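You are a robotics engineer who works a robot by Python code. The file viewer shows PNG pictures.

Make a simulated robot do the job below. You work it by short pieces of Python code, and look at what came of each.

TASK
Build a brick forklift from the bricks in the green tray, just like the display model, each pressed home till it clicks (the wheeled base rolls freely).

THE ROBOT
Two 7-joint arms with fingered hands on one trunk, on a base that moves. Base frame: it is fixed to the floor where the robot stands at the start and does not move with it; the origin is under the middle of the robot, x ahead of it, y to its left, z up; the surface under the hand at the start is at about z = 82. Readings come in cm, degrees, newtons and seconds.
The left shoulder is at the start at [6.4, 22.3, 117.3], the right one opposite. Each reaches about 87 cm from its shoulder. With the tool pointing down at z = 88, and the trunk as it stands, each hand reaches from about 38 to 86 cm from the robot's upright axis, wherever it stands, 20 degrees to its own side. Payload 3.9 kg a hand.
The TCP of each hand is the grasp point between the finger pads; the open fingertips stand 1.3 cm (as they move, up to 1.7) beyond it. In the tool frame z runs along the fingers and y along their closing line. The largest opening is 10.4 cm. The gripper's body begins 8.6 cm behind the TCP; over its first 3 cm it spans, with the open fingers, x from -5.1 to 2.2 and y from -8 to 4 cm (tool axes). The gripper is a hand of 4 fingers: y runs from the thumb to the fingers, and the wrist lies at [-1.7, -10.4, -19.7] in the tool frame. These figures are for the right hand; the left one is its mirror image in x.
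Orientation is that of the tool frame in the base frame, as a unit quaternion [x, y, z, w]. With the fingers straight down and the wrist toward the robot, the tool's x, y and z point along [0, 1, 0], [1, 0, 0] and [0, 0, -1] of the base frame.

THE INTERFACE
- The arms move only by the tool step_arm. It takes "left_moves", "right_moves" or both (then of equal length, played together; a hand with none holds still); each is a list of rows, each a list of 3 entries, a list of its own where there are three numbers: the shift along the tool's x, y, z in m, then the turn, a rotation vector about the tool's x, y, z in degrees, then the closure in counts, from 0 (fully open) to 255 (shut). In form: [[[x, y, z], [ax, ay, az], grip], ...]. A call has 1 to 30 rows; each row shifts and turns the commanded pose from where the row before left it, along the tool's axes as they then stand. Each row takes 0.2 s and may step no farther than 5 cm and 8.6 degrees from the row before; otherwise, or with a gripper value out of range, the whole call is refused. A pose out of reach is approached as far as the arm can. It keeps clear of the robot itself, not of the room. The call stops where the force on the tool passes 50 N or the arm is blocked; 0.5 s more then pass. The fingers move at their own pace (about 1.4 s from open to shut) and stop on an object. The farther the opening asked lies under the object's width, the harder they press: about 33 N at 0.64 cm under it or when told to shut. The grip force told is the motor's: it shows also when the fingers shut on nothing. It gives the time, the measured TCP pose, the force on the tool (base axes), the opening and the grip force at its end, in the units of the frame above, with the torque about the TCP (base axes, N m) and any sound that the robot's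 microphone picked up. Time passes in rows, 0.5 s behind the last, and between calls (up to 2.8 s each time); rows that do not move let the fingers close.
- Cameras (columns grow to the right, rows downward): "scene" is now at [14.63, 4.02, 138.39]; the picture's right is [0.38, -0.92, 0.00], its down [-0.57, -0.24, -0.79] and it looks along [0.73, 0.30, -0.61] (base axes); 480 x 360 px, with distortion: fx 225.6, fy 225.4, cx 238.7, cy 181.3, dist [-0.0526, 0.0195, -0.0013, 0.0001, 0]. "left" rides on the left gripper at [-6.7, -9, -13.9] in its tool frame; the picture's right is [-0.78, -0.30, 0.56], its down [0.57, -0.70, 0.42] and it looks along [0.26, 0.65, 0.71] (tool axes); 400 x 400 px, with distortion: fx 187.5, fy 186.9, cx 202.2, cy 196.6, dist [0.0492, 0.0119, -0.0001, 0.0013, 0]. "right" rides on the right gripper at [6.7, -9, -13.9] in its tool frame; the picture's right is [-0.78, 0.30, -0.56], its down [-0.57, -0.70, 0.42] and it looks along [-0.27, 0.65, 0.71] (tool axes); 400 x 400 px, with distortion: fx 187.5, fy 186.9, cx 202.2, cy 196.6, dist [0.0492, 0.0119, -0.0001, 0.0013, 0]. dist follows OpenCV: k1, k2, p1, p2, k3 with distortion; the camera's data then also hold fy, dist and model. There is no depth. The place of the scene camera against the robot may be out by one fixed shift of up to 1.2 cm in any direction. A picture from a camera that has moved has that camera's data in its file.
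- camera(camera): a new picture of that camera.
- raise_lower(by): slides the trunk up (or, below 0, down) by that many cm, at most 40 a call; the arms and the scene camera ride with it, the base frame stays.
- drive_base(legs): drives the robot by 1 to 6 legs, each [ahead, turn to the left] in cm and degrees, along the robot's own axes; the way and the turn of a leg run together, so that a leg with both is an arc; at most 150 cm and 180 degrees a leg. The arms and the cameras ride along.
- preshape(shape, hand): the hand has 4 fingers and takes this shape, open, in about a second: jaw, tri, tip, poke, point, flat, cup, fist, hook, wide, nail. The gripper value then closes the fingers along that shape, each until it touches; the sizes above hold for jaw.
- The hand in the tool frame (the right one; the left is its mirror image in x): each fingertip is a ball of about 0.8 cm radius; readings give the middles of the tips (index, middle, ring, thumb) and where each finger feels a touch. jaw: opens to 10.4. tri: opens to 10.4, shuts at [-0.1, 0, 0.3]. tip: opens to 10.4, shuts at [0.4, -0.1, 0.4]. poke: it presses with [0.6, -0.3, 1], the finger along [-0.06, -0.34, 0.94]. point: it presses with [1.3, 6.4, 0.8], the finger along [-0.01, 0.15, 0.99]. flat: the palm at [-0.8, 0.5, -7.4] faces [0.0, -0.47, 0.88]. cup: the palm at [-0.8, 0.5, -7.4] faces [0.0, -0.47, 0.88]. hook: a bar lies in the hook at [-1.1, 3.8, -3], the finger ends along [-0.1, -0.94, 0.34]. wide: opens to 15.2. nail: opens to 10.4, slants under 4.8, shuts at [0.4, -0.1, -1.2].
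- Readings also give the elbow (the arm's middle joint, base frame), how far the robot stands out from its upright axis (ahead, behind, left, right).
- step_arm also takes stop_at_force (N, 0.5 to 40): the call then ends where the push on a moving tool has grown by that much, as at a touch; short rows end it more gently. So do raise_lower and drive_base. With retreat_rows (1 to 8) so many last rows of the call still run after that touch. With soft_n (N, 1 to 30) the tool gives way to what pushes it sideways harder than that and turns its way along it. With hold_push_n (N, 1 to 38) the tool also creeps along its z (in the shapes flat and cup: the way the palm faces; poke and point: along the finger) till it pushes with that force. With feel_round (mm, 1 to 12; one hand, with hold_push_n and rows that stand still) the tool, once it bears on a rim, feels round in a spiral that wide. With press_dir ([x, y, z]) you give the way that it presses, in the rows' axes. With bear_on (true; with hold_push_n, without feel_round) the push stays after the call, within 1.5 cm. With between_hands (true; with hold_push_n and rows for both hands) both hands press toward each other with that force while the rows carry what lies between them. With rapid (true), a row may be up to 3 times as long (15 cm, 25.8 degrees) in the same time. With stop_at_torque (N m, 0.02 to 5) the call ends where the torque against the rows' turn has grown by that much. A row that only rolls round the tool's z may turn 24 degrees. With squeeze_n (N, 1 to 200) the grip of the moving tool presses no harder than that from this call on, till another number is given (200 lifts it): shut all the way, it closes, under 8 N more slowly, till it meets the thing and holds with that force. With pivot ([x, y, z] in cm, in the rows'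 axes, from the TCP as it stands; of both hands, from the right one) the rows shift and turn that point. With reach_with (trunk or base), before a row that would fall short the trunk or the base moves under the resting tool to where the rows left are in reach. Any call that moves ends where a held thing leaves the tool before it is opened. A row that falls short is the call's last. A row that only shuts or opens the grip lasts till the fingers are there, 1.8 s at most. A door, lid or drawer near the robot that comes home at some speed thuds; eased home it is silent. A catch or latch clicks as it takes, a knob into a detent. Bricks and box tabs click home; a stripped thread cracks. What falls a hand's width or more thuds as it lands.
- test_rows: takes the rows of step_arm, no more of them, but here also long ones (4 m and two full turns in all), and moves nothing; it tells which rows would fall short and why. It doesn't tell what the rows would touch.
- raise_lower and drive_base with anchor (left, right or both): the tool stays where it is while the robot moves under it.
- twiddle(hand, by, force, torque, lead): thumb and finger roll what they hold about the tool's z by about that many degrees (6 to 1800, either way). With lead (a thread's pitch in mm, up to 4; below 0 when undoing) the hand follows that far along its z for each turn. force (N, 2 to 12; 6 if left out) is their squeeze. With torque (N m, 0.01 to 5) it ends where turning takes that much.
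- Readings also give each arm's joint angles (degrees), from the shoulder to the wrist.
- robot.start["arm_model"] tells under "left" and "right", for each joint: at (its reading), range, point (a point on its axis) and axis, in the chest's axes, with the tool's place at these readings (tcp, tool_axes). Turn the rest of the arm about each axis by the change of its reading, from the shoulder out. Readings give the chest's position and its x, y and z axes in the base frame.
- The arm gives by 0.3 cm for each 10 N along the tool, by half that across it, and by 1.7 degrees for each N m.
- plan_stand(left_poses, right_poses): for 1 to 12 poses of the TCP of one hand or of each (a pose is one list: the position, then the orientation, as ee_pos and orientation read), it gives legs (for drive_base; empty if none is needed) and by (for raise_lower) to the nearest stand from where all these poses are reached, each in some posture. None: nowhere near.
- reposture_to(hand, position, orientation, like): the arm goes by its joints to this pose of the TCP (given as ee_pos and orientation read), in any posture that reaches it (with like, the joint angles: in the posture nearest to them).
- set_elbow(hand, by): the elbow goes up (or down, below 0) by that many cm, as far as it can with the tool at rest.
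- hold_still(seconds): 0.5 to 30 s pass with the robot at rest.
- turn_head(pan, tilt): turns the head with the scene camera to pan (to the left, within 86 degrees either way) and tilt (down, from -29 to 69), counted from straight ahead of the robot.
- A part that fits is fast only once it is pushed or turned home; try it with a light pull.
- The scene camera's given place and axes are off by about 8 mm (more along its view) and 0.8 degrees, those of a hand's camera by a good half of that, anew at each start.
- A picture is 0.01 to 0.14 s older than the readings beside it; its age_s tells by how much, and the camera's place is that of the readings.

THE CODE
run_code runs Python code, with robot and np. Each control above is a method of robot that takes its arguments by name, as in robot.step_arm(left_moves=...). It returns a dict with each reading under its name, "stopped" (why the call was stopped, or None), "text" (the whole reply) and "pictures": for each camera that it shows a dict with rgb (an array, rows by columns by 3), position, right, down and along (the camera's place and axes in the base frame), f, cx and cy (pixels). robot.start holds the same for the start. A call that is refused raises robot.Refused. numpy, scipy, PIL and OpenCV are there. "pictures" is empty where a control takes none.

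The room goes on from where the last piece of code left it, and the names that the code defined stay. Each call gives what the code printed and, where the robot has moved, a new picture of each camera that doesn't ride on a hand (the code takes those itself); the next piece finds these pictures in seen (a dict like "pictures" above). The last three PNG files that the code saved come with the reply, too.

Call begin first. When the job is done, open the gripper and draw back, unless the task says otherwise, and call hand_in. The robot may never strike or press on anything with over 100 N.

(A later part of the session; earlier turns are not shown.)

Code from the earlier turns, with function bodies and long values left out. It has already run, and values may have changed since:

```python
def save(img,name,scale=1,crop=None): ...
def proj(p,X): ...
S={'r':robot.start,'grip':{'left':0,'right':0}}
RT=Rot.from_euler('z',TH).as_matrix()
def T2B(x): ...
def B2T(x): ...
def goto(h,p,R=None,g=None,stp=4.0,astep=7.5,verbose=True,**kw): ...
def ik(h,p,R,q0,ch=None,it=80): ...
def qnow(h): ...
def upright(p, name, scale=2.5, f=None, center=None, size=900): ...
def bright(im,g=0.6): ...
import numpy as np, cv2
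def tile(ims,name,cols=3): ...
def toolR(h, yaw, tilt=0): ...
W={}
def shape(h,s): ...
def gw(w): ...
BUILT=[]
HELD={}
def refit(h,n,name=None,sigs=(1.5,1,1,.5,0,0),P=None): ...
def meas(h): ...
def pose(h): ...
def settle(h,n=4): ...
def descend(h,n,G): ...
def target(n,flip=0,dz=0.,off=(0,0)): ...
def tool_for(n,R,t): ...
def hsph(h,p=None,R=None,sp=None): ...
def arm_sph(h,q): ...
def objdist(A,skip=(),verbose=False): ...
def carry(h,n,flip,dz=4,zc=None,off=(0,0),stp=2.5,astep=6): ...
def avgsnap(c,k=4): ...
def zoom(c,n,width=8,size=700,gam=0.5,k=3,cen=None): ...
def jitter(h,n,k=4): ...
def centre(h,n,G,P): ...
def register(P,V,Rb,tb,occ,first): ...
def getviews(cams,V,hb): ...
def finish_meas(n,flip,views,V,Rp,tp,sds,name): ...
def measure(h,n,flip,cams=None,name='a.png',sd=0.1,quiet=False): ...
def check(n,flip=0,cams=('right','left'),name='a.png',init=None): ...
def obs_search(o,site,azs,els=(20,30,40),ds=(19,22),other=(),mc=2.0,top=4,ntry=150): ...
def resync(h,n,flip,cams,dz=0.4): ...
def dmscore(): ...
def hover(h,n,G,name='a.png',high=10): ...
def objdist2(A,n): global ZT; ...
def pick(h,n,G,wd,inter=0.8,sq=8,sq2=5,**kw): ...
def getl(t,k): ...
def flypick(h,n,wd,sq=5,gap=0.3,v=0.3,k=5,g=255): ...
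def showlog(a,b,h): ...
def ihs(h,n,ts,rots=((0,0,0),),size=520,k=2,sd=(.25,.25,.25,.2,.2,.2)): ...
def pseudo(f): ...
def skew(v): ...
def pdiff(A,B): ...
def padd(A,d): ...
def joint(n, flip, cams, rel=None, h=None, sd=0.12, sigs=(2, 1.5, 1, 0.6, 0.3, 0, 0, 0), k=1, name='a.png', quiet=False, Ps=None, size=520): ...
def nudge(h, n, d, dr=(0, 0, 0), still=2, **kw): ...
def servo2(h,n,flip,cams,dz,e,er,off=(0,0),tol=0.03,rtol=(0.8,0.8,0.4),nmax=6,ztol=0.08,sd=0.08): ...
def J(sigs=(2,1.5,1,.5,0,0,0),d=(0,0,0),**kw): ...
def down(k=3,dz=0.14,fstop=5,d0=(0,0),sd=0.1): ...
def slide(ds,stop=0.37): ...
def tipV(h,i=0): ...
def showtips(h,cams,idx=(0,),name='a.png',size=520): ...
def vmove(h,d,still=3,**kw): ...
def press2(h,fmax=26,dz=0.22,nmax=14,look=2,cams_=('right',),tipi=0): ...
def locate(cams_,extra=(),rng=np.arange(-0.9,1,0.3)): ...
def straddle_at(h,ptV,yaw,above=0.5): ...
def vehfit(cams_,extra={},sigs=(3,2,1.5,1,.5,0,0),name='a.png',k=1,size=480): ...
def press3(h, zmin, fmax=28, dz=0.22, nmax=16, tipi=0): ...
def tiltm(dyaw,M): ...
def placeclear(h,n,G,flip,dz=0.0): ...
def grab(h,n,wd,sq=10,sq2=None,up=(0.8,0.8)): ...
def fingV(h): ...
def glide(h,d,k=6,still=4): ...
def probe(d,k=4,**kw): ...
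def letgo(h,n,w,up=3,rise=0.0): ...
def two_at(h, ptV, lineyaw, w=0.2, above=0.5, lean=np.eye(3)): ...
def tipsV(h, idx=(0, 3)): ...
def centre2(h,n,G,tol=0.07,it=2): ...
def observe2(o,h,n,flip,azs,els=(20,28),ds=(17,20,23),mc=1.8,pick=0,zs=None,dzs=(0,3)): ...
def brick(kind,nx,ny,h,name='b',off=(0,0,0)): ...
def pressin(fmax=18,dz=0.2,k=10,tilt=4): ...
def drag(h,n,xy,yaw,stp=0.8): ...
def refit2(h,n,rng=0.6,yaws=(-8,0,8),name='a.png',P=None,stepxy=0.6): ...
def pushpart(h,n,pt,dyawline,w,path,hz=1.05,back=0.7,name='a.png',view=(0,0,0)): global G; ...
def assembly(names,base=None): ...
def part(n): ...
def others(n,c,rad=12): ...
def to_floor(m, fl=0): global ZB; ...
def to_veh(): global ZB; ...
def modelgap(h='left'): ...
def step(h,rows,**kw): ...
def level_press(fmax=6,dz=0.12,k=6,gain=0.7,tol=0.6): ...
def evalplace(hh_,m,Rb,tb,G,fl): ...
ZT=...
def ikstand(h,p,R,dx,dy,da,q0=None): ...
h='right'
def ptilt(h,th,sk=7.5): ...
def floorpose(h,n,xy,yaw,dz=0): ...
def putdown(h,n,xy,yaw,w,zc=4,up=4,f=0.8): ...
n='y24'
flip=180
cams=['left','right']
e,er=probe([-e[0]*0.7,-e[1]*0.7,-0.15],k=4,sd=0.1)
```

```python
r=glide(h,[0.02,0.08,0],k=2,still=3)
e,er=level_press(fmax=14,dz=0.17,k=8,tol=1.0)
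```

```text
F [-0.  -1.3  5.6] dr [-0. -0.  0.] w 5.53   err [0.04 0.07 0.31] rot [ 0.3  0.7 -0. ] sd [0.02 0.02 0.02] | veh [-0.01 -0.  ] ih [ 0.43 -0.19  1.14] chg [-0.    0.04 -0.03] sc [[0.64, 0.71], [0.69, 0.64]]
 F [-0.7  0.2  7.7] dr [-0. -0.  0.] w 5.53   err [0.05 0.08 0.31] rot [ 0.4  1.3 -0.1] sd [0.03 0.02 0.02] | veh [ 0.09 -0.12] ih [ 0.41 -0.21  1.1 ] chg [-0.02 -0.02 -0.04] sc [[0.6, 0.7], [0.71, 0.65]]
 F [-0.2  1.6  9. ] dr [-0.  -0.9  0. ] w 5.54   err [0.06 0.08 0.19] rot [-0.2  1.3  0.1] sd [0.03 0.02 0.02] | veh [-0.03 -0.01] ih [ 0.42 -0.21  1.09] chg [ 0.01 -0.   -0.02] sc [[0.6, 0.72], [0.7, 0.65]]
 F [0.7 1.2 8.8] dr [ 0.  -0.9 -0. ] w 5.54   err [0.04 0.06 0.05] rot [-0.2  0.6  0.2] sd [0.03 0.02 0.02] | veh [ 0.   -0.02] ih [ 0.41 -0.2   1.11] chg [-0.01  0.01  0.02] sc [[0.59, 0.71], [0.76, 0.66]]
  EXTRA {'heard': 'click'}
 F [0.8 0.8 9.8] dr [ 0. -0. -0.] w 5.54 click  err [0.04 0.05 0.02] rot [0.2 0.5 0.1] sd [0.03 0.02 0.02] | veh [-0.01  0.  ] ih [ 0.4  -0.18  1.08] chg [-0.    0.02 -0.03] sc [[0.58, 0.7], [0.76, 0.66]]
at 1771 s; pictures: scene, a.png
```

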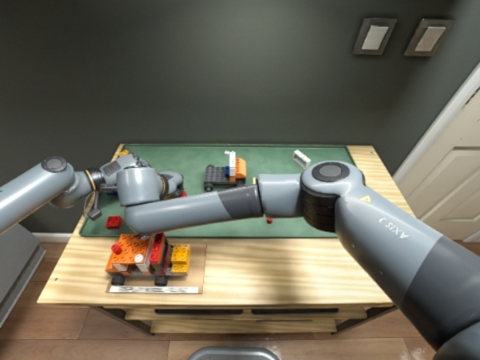

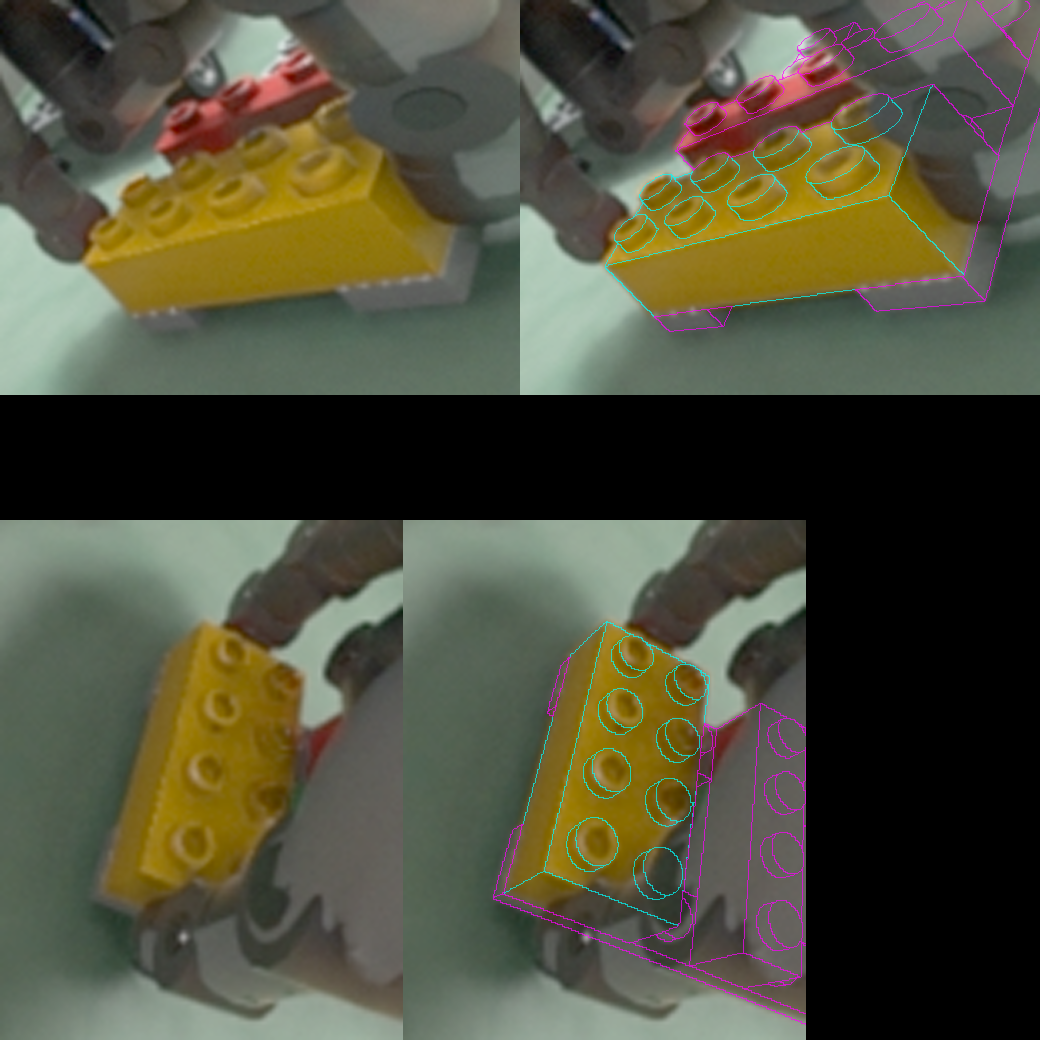

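```python
e,er=down(1,0.15,99)
letgo(h,n,8.2,up=6);BUILT.append(n)
tile([zoom('left',n,width=10,size=700,cen=target(n)[1]+[0,0,0.5])],'b.png',1)
out=vehfit(['left','right'],name=None)
```

```text
F [ 0.8  1.2 10.6] w 5.54 touch z [0.35, 0.29]   err [ 0.03  0.02 -0.  ] rot [0.1 0.4 0.5] sd [0.03 0.02 0.02] | veh [-0.02  0.  ] ih [ 0.4  -0.15  1.01] chg [-0.    0.03 -0.07] sc [[0.56, 0.7], [0.76, 0.68]]
 T [72.86 19.84 84.18] F [-0.8 -0.5  1.3] M [ 0.03 -0.01  0.  ] w 5.54 gf 12.4 tips [[1.04, 3.28, 0.39], [-1.2, -0.2, -5.72], [-0.11, -3.82, 0.3]] {'mean force': [-0.46, 0.72, 0.66], 'touch': [[0.9, 2.88, 0.35], None, None, [-0.01, -3.42, 0.25]]} 
  opened T [72.86 19.86 84.16] F [0.6 0.3 0.7] M [ 0.    0.04 -0.02] w 8.14 gf 0.1 tips [[1.07, 4.68, 0.43], [-1.12, -0.4, -4.59], [-0.02, -4.9, 0.38]] {'mean force': [0.03, -0.16, -0.07]} 
  veh left [71.91 10.97 82.5 ] yaw 87.3 [0.63]
  veh right [72.2  10.66 82.5 ] yaw 87.4 [0.59]
at 1783 s; pictures: scene, a.png, b.png
```

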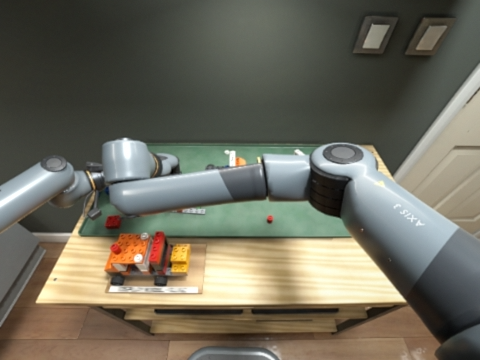

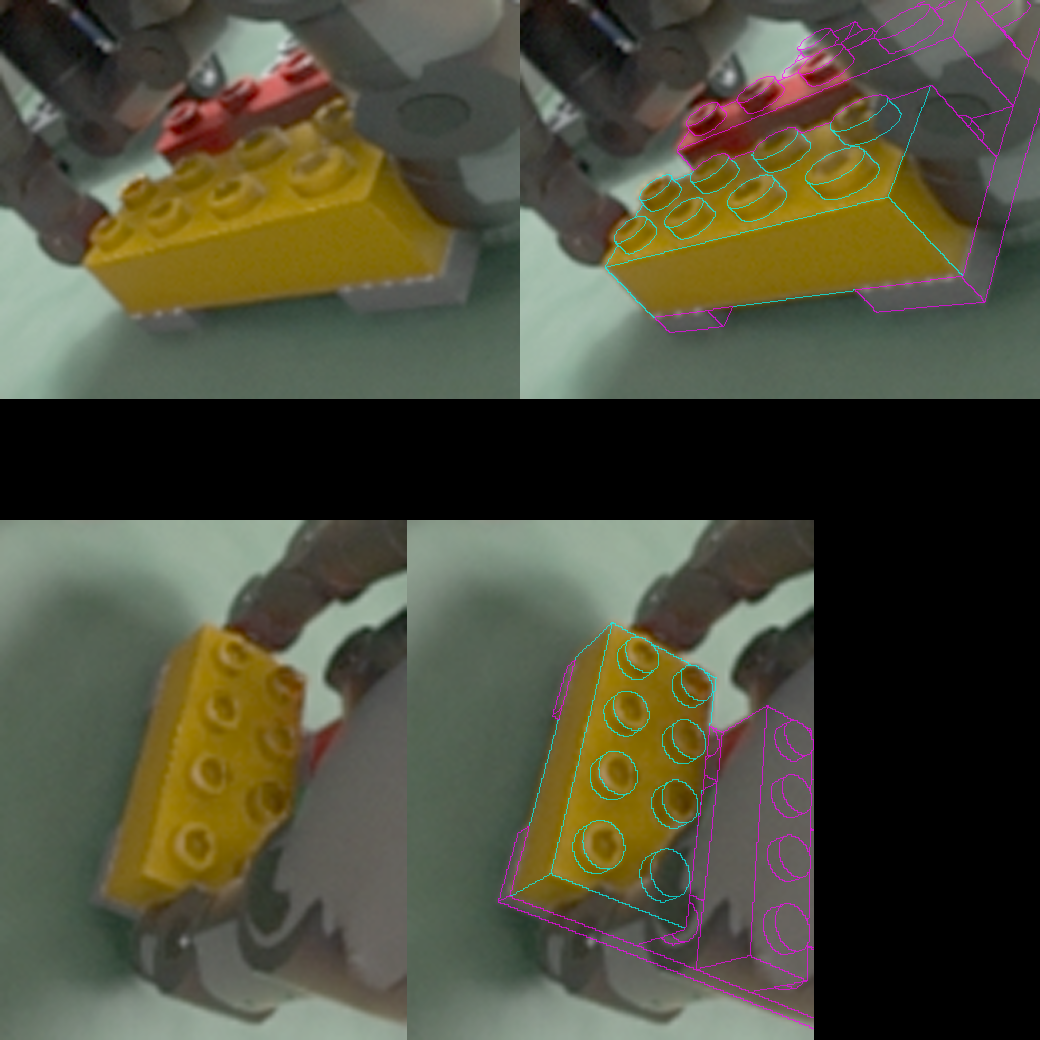

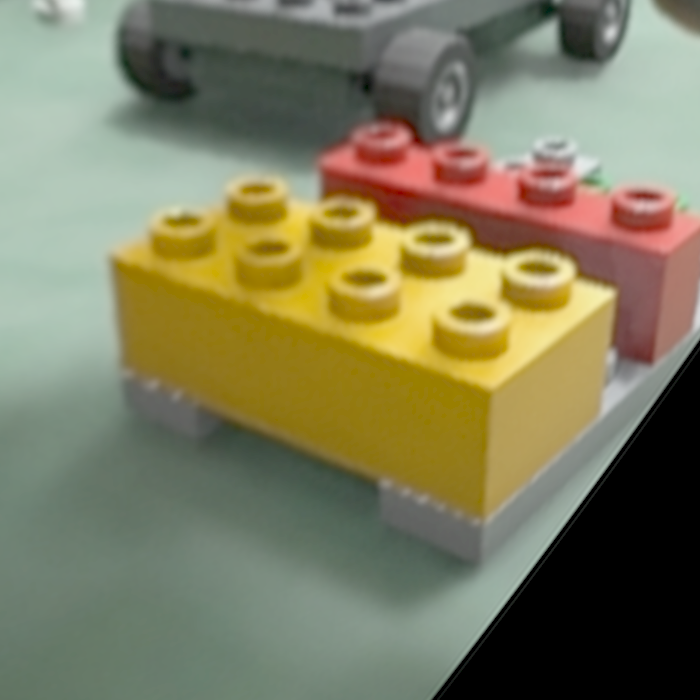

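```python
goto('left',pose('left')[0]+T2B([1,4,12]),verbose=False,stop_at_force=5)
goto('right',pose('right')[0]+T2B([0,-2,9]),verbose=False,stop_at_force=5)
goto('right',T2B([76,-22,101]),toolR('right',30),verbose=False)
h='left';n='y22';shape(h,'tip')
goto(h,T2B([90,36,93]),toolR(h,-25),g=gw(5),verbose=False);settle(h,3)
P=refit(h,n,'b.png',sigs=(3,2.5,2,1.5,1,.5,0,0))
c=W[n][1];upright(avgsnap(h,3),'a.png',center=c,f=900*np.linalg.norm(c-P['position'])/18)
```

```text
refit y22 [92.18 40.1  82.5 ] yaw 50.4 moved [0.08 0.03 0.  ] -2.7 [0.8]
at 1800 s; pictures: scene, b.png, a.png
```

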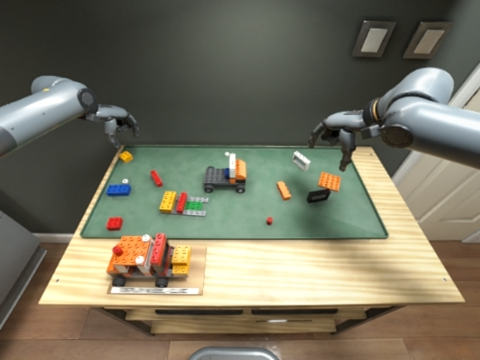

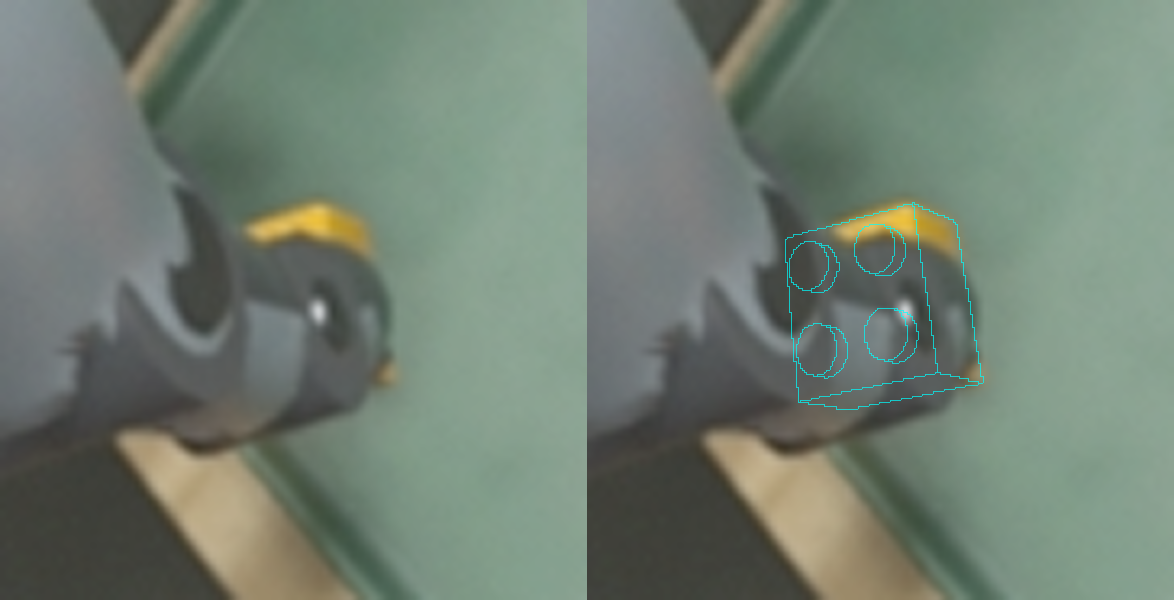

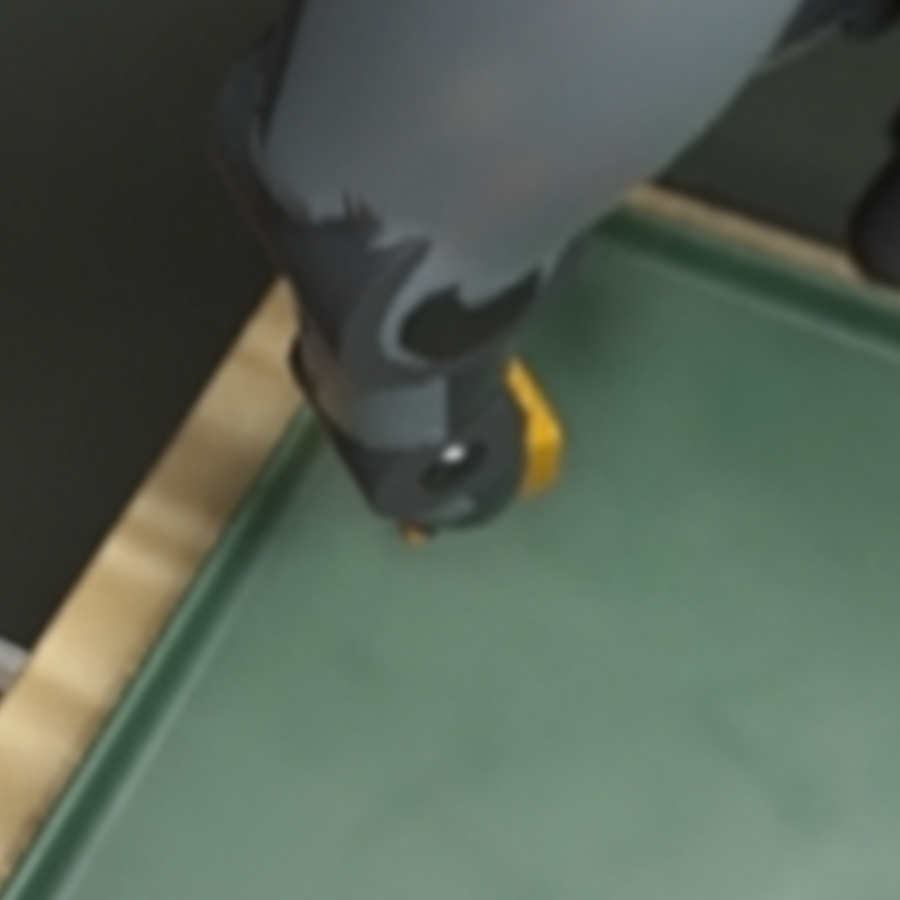

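```python
goto(h,T2B([93,43,91]),toolR(h,-25),g=gw(8),verbose=False);settle(h,3)
P=refit(h,n,'b.png',sigs=(3,2.5,2,1.5,1,.5,0,0))
def topview(P,c,half=8,z=None,size=800,gam=0.55):
    z=ZT if z is None else z;g=np.linspace(half,-half,size);X,Y=np.meshgrid(g,g,indexing='ij')
    pts=np.c_[X.ravel()+c[0],Y.ravel()+c[1],np.full(X.size,z)]@RT.T;uv=np.array(proj(P,pts)).reshape(size,size,2).astype(np.float32)
    im=bright(cv2.remap(P['rgb'],uv[...,0],uv[...,1],cv2.INTER_CUBIC),gam);im=np.ascontiguousarray(im)
    for k in range(int(np.ceil(c[0]-half)),int(c[0]+half)+1):
        if k%2==0: r_=int((c[0]+half-k)/2/half*size);cv2.line(im,(0,r_),(size,r_),(255,255,255),1);cv2.putText(im,str(k),(2,r_-2),0,0.5,(255,0,0),1)
    for k in range(int(np.ceil(c[1]-half)),int(c[1]+half)+1):
        if k%2==0: r_=int((c[1]+half-k)/2/half*size);cv2.line(im,(r_,0),(r_,size),(255,255,255),1);cv2.putText(im,str(k),(r_+2,12),0,0.5,(255,0,0),1)
    return im
save(topview(avgsnap(h,3),(93,40)),'a.png')
```

```text
refit y22 [92.04 40.16 82.5 ] yaw 52.8 moved [-0.14  0.06  0.  ] 2.4 [0.66]
at 1802 s; pictures: scene, b.png, a.png
```

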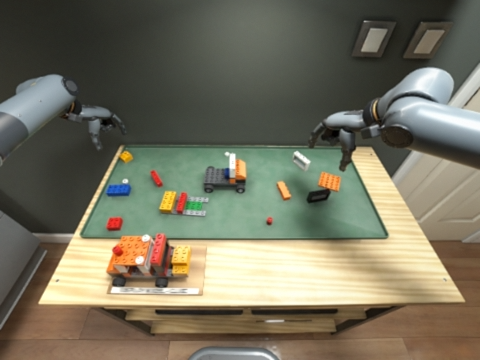

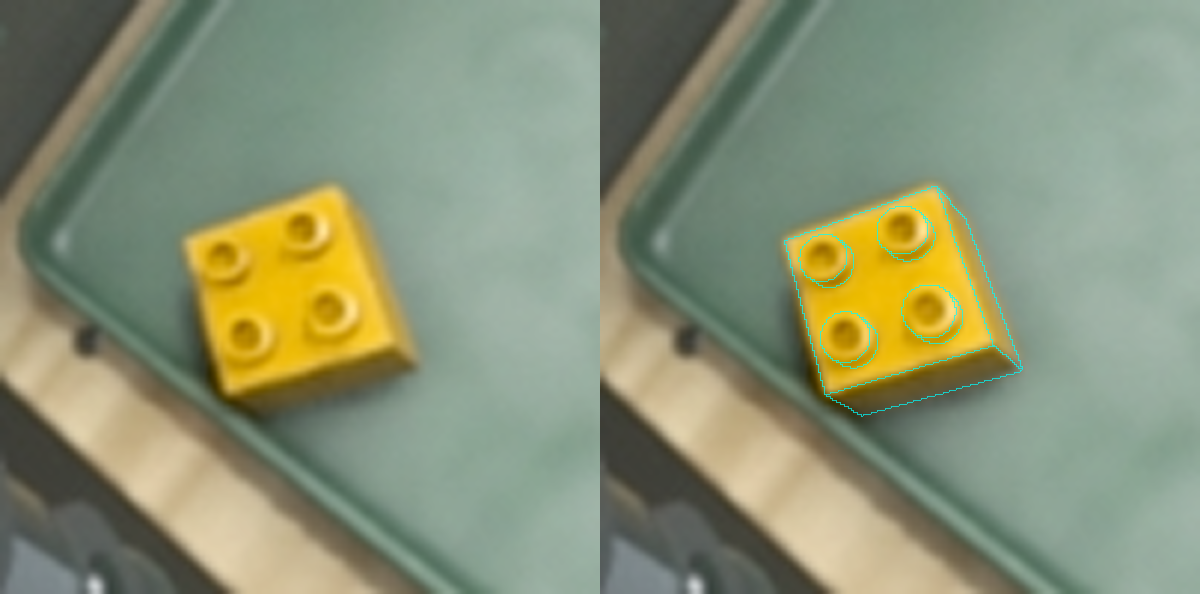

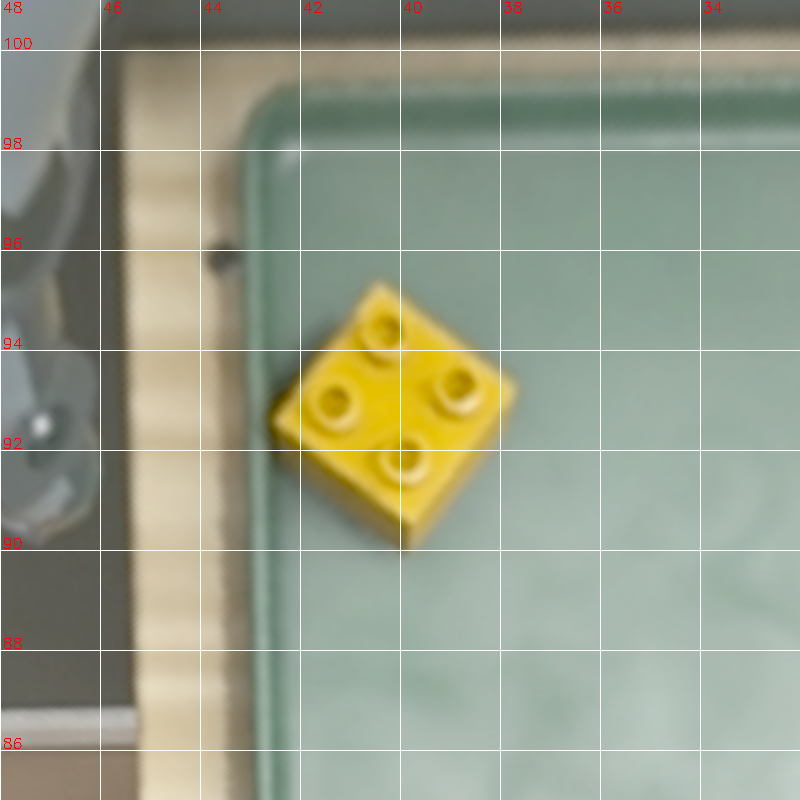

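```python
G=dict(dyaw=-78,pt=(-0.55,-0.35,1.15),tp=(-0.45,-0.1,0.36),w=4.8,hov=3.0)
P=hover(h,n,G,high=5,name='b.png')
P=descend(h,n,G)
ft=np.array(S['r'][h+'_fingertips']);p,R=meas(h);print(B2T(p+R@ft[0]),B2T(p+R@ft[3]))
tile([zoom(h,n,width=12,size=600,cen=W[n][1]+[0,0,1])],'a.png',1)
```

```text
hover [92.26 39.88 84.01] yaw -25 [ 48.  50. -37.  55.  80. -53. -26.] 0.0 53 other arm 52.2 forearm (np.float64(10.382568664874883), 'model')
refit y22 [92.08 40.18 82.5 ] yaw 52.4 moved [0.04 0.02 0.  ] -0.4 [0.68]
  clearance at grasp (np.float64(0.22000000000001307), 'floor') excl. floor (5.6, 'wall') x range low 88.2 95.8 y 36.6 42.3
 T [92.22 40.04 83.99] F [-0.1 -0.5 -0.2] M [0.   0.01 0.  ] w 4.78 gf 0.1 tips [[-1.03, 3.07, 0.44], [1.17, -0.33, -4.57], [-0.05, -3.26, 0.32]] {'mean force': [0.16, -0.03, -0.1]} 
in tool [-0.47  0.04  0.41] want (-0.45, -0.1, 0.36) dyaw 0.1 [0.65]
[94.53 37.77 83.55] [89.26 41.41 83.67]
at 1810 s; pictures: scene, b.png, a.png
```

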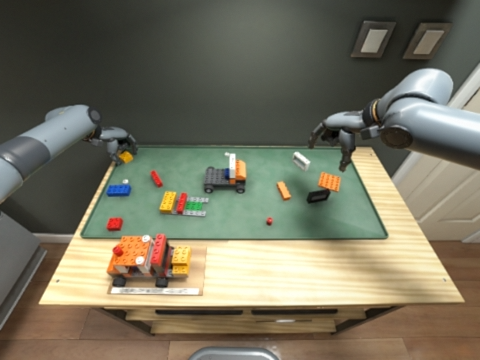

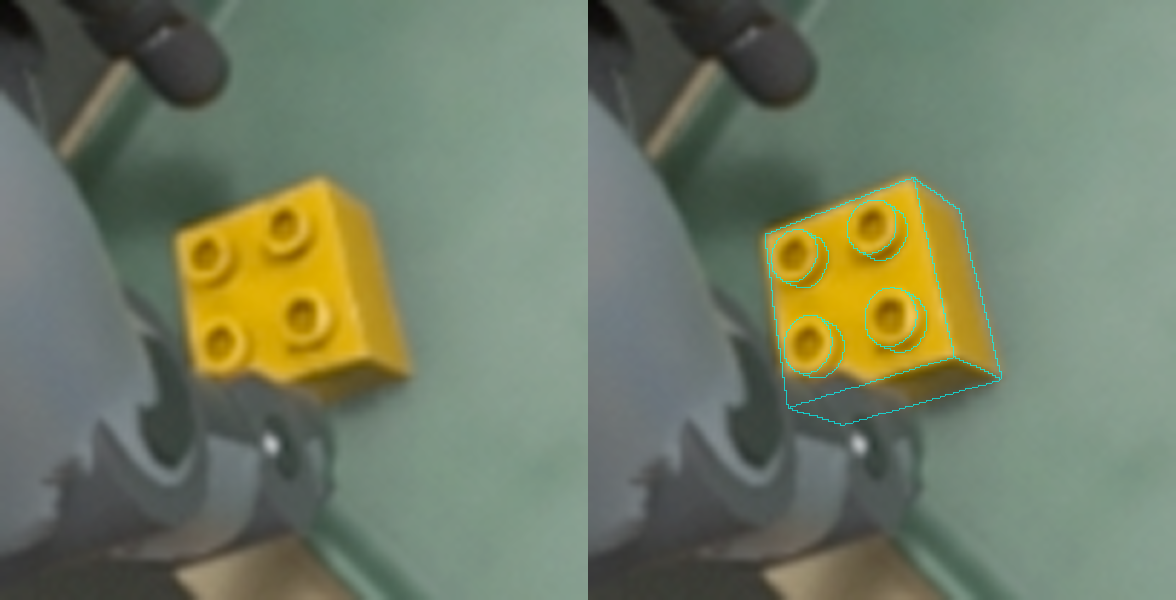

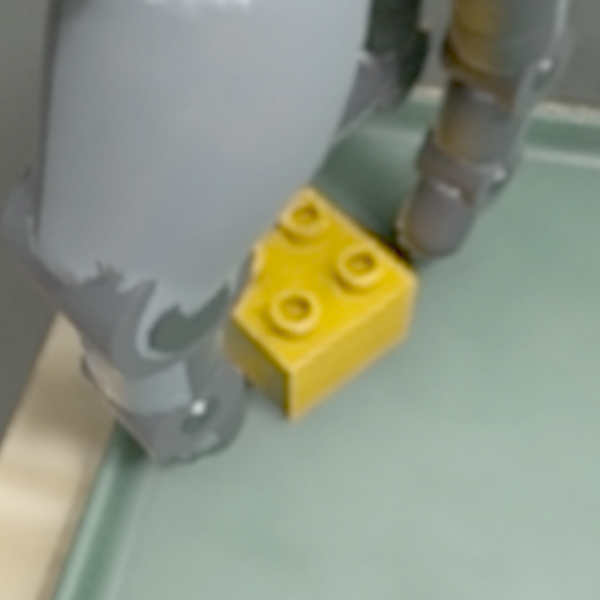

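```python
ok=grab(h,n,3.2,10,10)
if ok:
    t0=HELD[n][2];tile([ihs(h,n,[t0,t0+[0,0.3,0]],size=500)],'b.png',1)
    P=putdown(h,n,(91.5,33),75,5.0,zc=2,up=3)
```

```text
shut T [92.21 40.06 83.99] F [-0.  -0.1  0. ] M [-0.   -0.01  0.  ] w 2.58 gf 9.8 tips [[-0.9, 2.06, 0.3], [1.17, -0.45, -4.6], [0.09, -2.22, 0.25]] {'touch': [[-0.7, 1.5, 0.43], None, None, [-0.15, -1.52, 0.26]]} 
  lift T [92.23 39.9  85.57] F [0.3 0.7 0.1] M [-0.03 -0.01  0.01] w 2.56 gf 9.8 tips [[-0.9, 2.06, 0.3], [1.14, -0.39, -5.48], [0.09, -2.22, 0.25]] {'touch': [[-0.7, 1.56, 0.43], None, None, [-0.12, -1.58, 0.34]]} 
  held T [92.24 39.9  85.6 ] F [ 0.6  0.3 -0.3] M [ 0.02 -0.02 -0.01] w 2.56 gf 9.6 tips [[-0.9, 2.06, 0.3], [1.12, -0.32, -5.69], [0.09, -2.22, 0.25]] {'mean force': [0.06, -0.15, -0.41], 'touch': [[-0.77, 1.54, 0.42], None, None, [-0.13, -1.57, 0.29]]} 
  ih 0.72 [0.27 0.02 1.57] [1.1 1.3 2.2] z 83.98
  ih 0.71 [ 0.25 -0.04  1.5 ] [1.4 1.5 1.8] z 84.05
put [91.45 32.77 84.08] [ 46.  57. -54.  79.  52. -45.  37.] 0.0 65 (4.37, 'r14b') floor 0.43 (np.float64(9.099702440638566), 'model')
  ih 0.72 [0.22 0.02 1.58] [0.6 1.1 0.8] z 84.13
  touch at z 83.81 F 1.4
 T [91.5  32.55 83.81] F [0.9 0.5 2.2] M [ 0.03  0.02 -0.03] w 2.63 gf 10.2 tips [[-0.77, 1.94, 0.37], [1.12, -0.32, -5.69], [0.03, -2.32, 0.23]] {'mean force': [0.33, 0.43, 1.41], 'touch': [[-0.74, 1.38, 0.41], None, None, [-0.13, -1.7, 0.33]]} 
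  opened T [91.45 32.62 83.86] F [ 0.1 -0.3 -0.8] M [ 0.01 -0.05  0.  ] w 4.98 gf 0.0 tips [[-0.92, 3.16, 0.4], [1.07, -0.39, -4.57], [0.02, -3.43, 0.26]] {'mean force': [0.2, -0.12, -0.32]} 
refit y22 [91.43 32.78 82.5 ] yaw 75.7 moved [-0.07 -0.22  0.  ] 0.7 [0.7]
at 1832 s; pictures: scene, b.png, a.png
```

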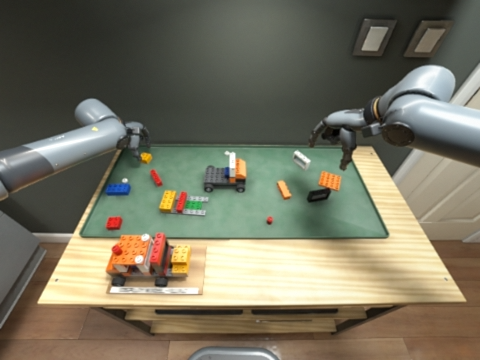

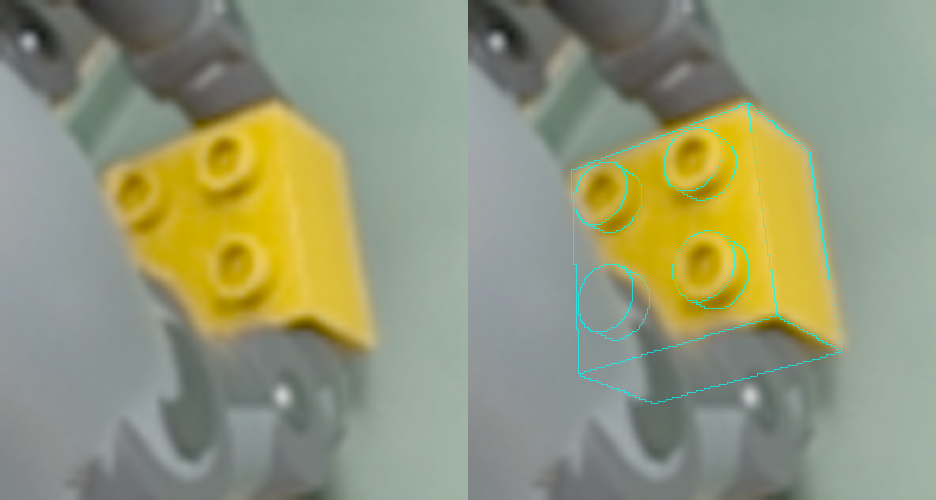

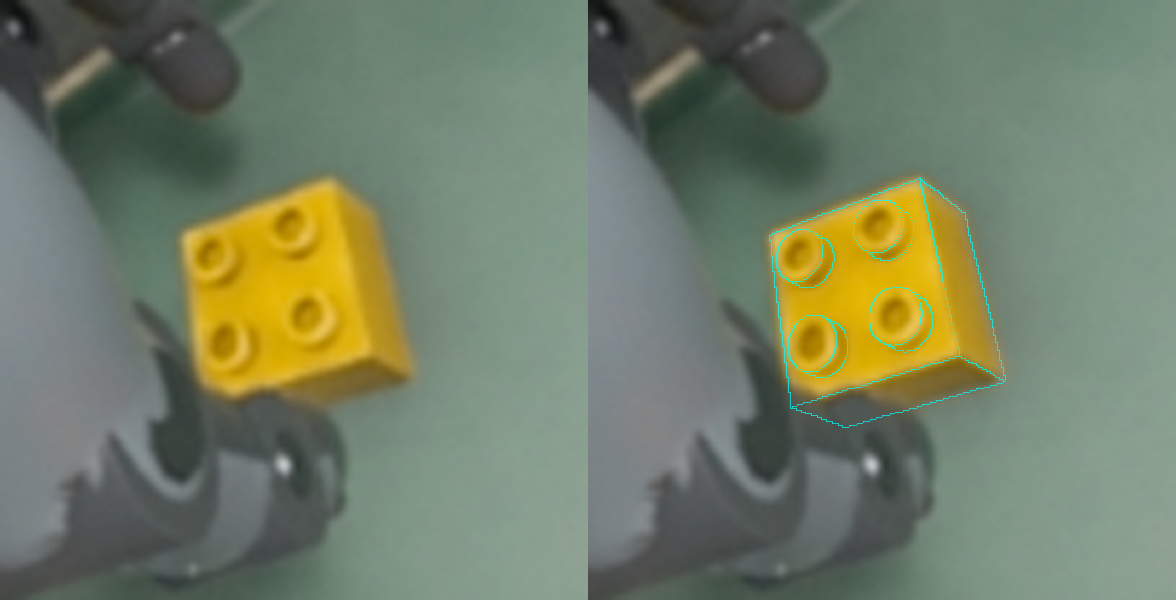

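```python
G=dict(dyaw=-78,pt=(0,0,1.12),tp=(-0.42,-0.1,0.36),w=4.9,hov=3.0)
P=hover(h,n,G,high=3.2,name=None)
P=descend(h,n,G)
centre2(h,n,G,it=2,tol=0.06)
ok=grab(h,n,3.2,12,12)
if ok:
    tile([ihs(h,n,[HELD[n][2]],size=500)],'b.png',1)
    flip=-90
    p,R=tool_for(n,*target(n,flip,0));q,e_,mm=ik(h,p,R,qnow(h));print(B2T(p),q.round(),e_,mm,objdist(arm_sph(h,q)),objdist2(hsph(h,p,R),'base'))
```

```text
hover [91.54 33.2  83.98] yaw -2 [ 47.  57. -55.  78.  54. -47.  34.] 0.0 66 other arm 41.6 forearm (np.float64(9.371452328629298), 'model')
refit y22 [91.25 32.8  82.5 ] yaw 76.0 moved [-0.18  0.01  0.  ] 0.3 [0.71]
  clearance at grasp (np.float64(0.23000000000000398), 'floor') excl. floor (4.12, 'r14b') x range low 86.7 95.7 y 31.3 34.3
 T [91.35 33.3  84.07] F [-0.5 -0.2  0.7] M [ 0.   -0.02  0.01] w 4.95 gf 0.1 tips [[-0.92, 3.16, 0.4], [1.07, -0.39, -4.57], [0.02, -3.43, 0.26]] {'mean force': [-0.02, -0.21, -0.27]} 
in tool [-0.46  0.05  0.36] want (-0.42, -0.1, 0.36) dyaw 0.6 [0.7]
  off [-0.01  0.21  0.09] z 82.41 dyaw 0.7 [0.7]
  off [-0.02  0.07  0.05] z 82.38 dyaw 0.5 [0.7]
  off [-0.01 -0.02  0.07] z 82.47 dyaw 0.6 [0.69]
  shut T [91.53 33.23 84.15] F [-0.8 -0.2 -0.7] M [-0.02 -0.03  0.01] w 2.75 gf 12.6 tips [[-0.8, 1.82, 0.45], [1.04, -0.39, -5.01], [0.15, -2.28, 0.27]] {'touch': [[-0.71, 1.35, 0.4], None, None, [-0.01, -1.68, 0.28]]} 
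  lift T [91.56 33.29 85.56] F [-0.4  0.  -0.6] M [-0.01 -0.02 -0.01] w 2.67 gf 11.8 tips [[-0.8, 1.82, 0.45], [1.09, -0.29, -5.64], [0.15, -2.28, 0.27]] {'touch': [[-0.73, 1.36, 0.39], None, None, [-0.04, -1.63, 0.3]]} 
  held T [91.59 33.26 85.57] F [ 1.1 -0.1  0.2] M [-0.03 -0.01 -0.01] w 2.67 gf 11.6 tips [[-0.8, 1.82, 0.45], [1.17, -0.35, -5.84], [0.15, -2.28, 0.27]] {'mean force': [0.22, -0.26, -0.01], 'touch': [[-0.75, 1.39, 0.46], None, None, [-0.04, -1.72, 0.23]]} 
  ih 0.72 [-0.35 -0.22  1.55] [-1.1  0.7  2.7] z 84.20
[72.76 20.4  86.6 ] [ 38.  70. -44. 109. 100. -60. -43.] 1.0130123934882708e-14 34.96420827885197 (np.float64(8.665668897153736), 'model') (5.11, 'model')
at 1843 s; pictures: scene, b.png
```

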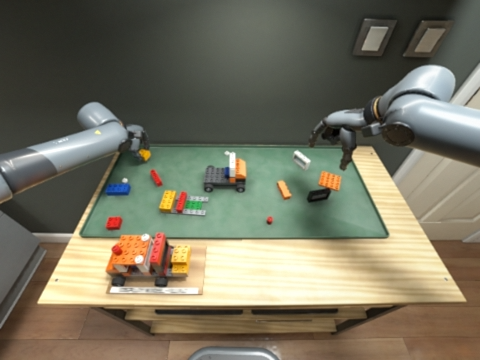

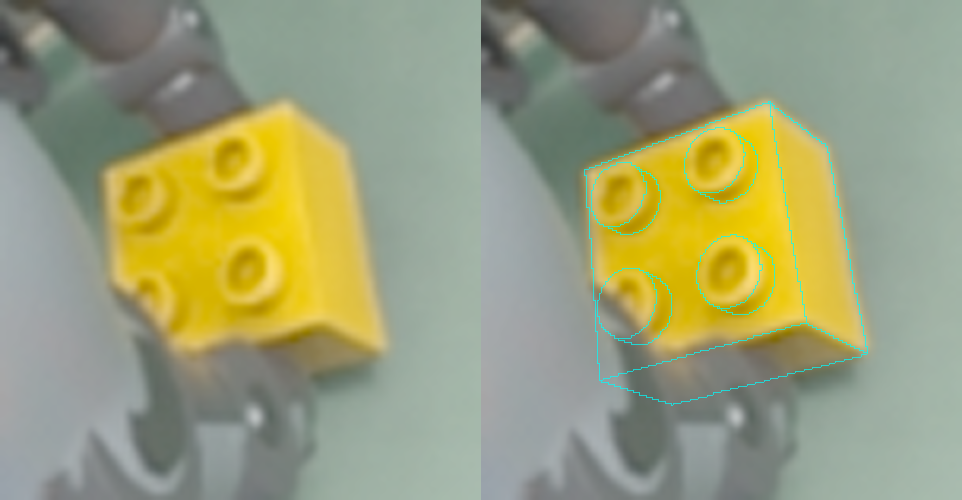

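```python
carry(h,n,flip,dz=2.5,zc=91)
print('gap',modelgap(h))
O=observe2('right',h,n,flip,azs=(-110,-120,-130,-140),els=(22,30,38),ds=(17,20,23),zs=0.3)
cams=['right','left']
out=vehfit(cams,sigs=(4,3,2,1.5,1,.5,0,0),name='b.png')
e,er=joint(n,flip,cams,h=h,sd=0.3)
```

```text
carry to [72.76 20.4  89.1 ] yaw -78 [ 39.  72. -42. 110. 102. -61. -41.] 0.0 34
  to other arm 34.4
 T [72.85 20.51 89.07] F [ 0.1  0.1 -0.5] M [-0.03  0.    0.  ] w 2.77 gf 11.9 tips [[-0.8, 1.82, 0.45], [1.17, -0.35, -5.84], [0.02, -2.34, 0.22]] {'mean force': [0.3, -0.01, -0.31], 'touch': [[-0.74, 1.42, 0.37], None, None, [-0.08, -1.73, 0.24]]} 
gap 6.790850283298427
[76.3 10.4 91.7] (-130, 38, 23, 0.6, 0) hand 2.9 obj 2.0 [ 42.  34. -66. 109.   1. -45.  57.] 35
[76.   8.2 94. ] (-130, 22, 23, 0.5, -0.45) hand 3.3 obj 1.8 [ 44.  36. -74. 111. -24. -52.  35.] 33
[76.1  6.4 91.2] (-130, 22, 23, 0.1, -0.62) hand 3.1 obj 1.8 [ 55.  32. -81. 110.  -5. -69.  20.] 34
  !! model gap 2.0
  !! model gap 2.0
obs [76.4  10.45 91.58] elbow [ 49.28 -34.36 101.92]
  veh right [71.89 10.66 82.5 ] yaw 87.1 [0.72]
  veh left [72.02 10.71 82.5 ] yaw 87.3 [0.66]
  err [0.28 0.26 2.53] rot [ 0.9 -0.9  1.1] sd [0.02 0.02 0.02] | veh [ 0.02 -0.03] ih [-0.43 -0.27  1.49] chg [-0.08 -0.06 -0.06] sc [[0.72, 0.71], [0.65, 0.62]]
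at 1858 s; pictures: scene, b.png, a.png
```

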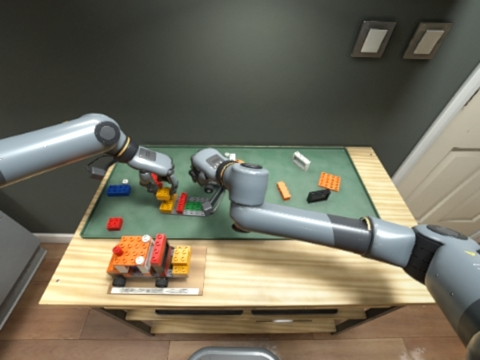

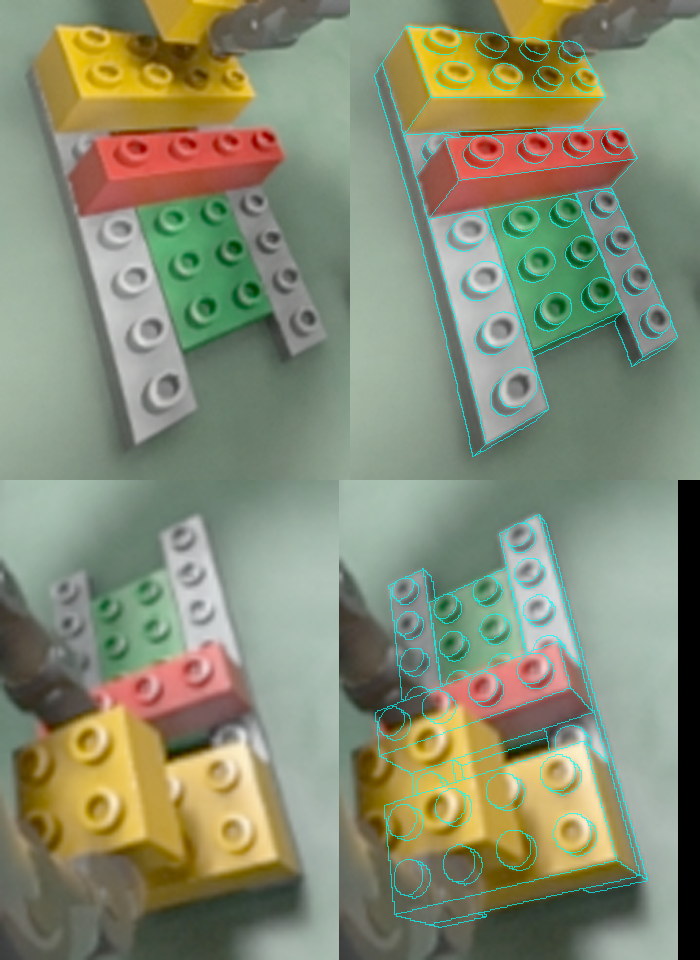

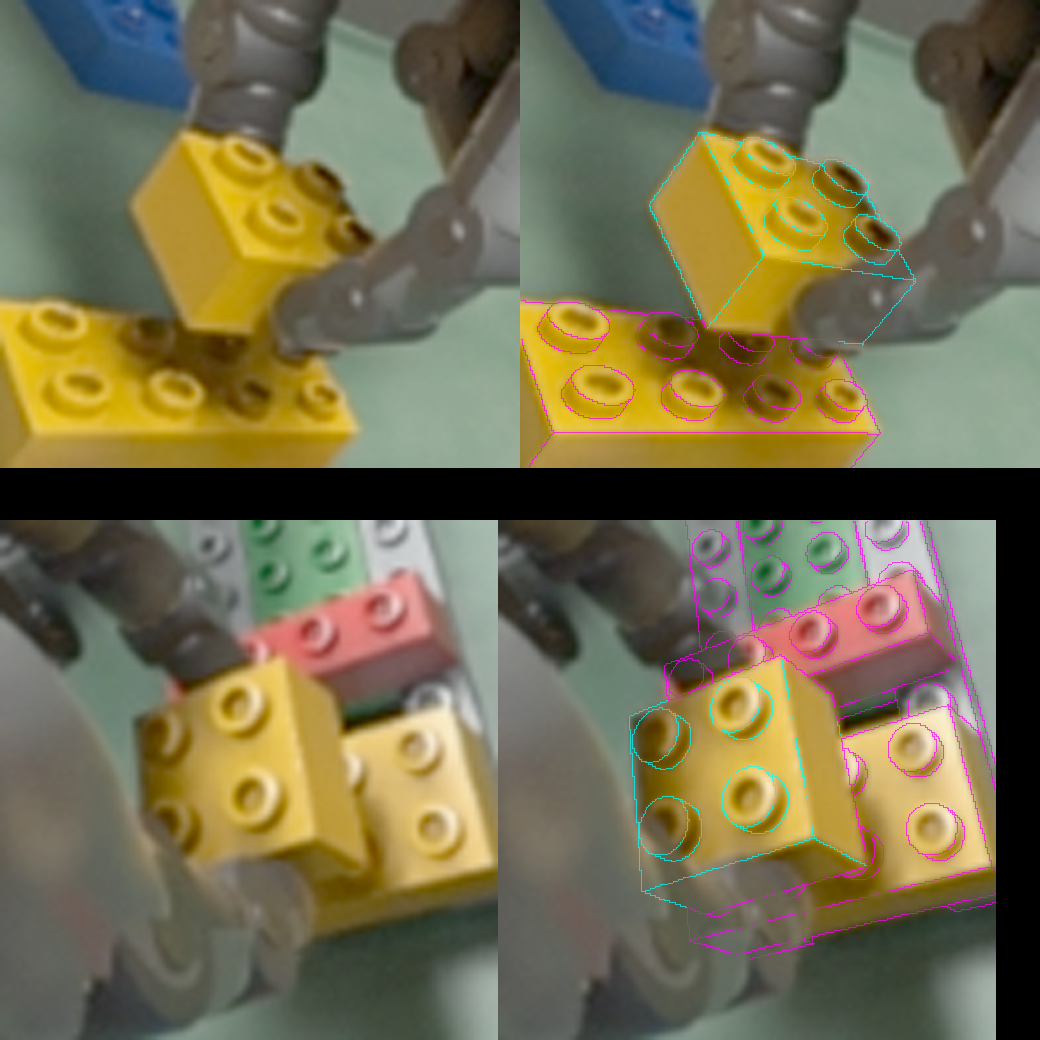

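```python
e,er=servo2(h,n,flip,cams,1.1,e,er,tol=0.05,nmax=3,sd=0.12)
e,er=servo2(h,n,flip,cams,0.55,e,er,tol=0.025,nmax=5,ztol=0.06,rtol=(0.8,0.8,0.6))
e,er=down(3,0.12,2.5,d0=(-e[0]*.7,-e[1]*.7))
```

```text
err [-0.08  0.04  1.22] rot [0.  0.1 0.5] sd [0.02 0.02 0.02] | veh [-0.    0.01] ih [-0.42 -0.26  1.49] chg [0.01 0.01 0.  ] sc [[0.73, 0.66], [0.66, 0.6]]
  err [0.04 0.01 1.11] rot [-0.1  0.4 -0.8] sd [0.02 0.02 0.02] | veh [ 0.   -0.01] ih [-0.39 -0.26  1.5 ] chg [ 0.03 -0.    0.01] sc [[0.73, 0.65], [0.66, 0.57]]
  err [ 0.04 -0.03  1.07] rot [-0.2  0.6 -0.9] sd [0.02 0.02 0.02] | veh [-0.  0.] ih [-0.37 -0.27  1.49] chg [ 0.02 -0.   -0.01] sc [[0.73, 0.65], [0.67, 0.58]]
  err [0.01 0.04 0.6 ] rot [ 0.1 -0.2  0.1] sd [0.02 0.02 0.02] | veh [0.01 0.  ] ih [-0.37 -0.28  1.5 ] chg [-0.01 -0.02  0.  ] sc [[0.74, 0.65], [0.67, 0.57]]
  err [0.01 0.08 0.61] rot [ 0.2 -0.6  1.2] sd [0.02 0.02 0.02] | veh [-0.01  0.  ] ih [-0.41 -0.28  1.5 ] chg [-0.04  0.01  0.01] sc [[0.74, 0.64], [0.67, 0.59]]
  err [-0.01 -0.04  0.51] rot [ 0.1 -0.   0.4] sd [0.02 0.02 0.02] | veh [ 0.01 -0.  ] ih [-0.41 -0.27  1.51] chg [0.   0.   0.01] sc [[0.74, 0.64], [0.67, 0.58]]
  err [ 0.   -0.06  0.58] rot [ 0.2 -0.1  0.3] sd [0.02 0.02 0.02] | veh [ 0.   -0.01] ih [-0.41 -0.27  1.5 ] chg [-0. -0. -0.] sc [[0.74, 0.64], [0.67, 0.58]]
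  err [0.01 0.02 0.56] rot [ 0.2 -0.   0.3] sd [0.02 0.02 0.02] | veh [0.   0.01] ih [-0.41 -0.28  1.5 ] chg [-0. -0. -0.] sc [[0.74, 0.64], [0.67, 0.57]]
 F [ 0.1 -0.2 -0.5] w 2.75 touch z [0.39, 0.2]   err [-0.07  0.    0.44] rot [ 0.1 -0.2  0.3] sd [0.02 0.02 0.02] | veh [-0.01 -0.  ] ih [-0.41 -0.28  1.5 ] chg [ 0. -0.  0.] sc [[0.74, 0.64], [0.67, 0.59]]
 F [-0.  -0.4  0.7] w 2.76 touch z [0.4, 0.19]   err [-0.   -0.    0.37] rot [-0.4 -0.1  0.1] sd [0.02 0.02 0.02] | veh [-0.06 -0.03] ih [-0.39 -0.27  1.49] chg [ 0.01  0.01 -0.01] sc [[0.74, 0.64], [0.68, 0.59]]
 F [ 0.4 -0.2  1.9] w 2.77 touch z [0.4, 0.2]   err [-0.01 -0.01  0.35] rot [-0.3 -0.1 -0.1] sd [0.02 0.02 0.02] | veh [ 0. -0.] ih [-0.4  -0.27  1.47] chg [-0.    0.   -0.02] sc [[0.74, 0.63], [0.68, 0.59]]
at 1869 s; pictures: scene, a.png
```

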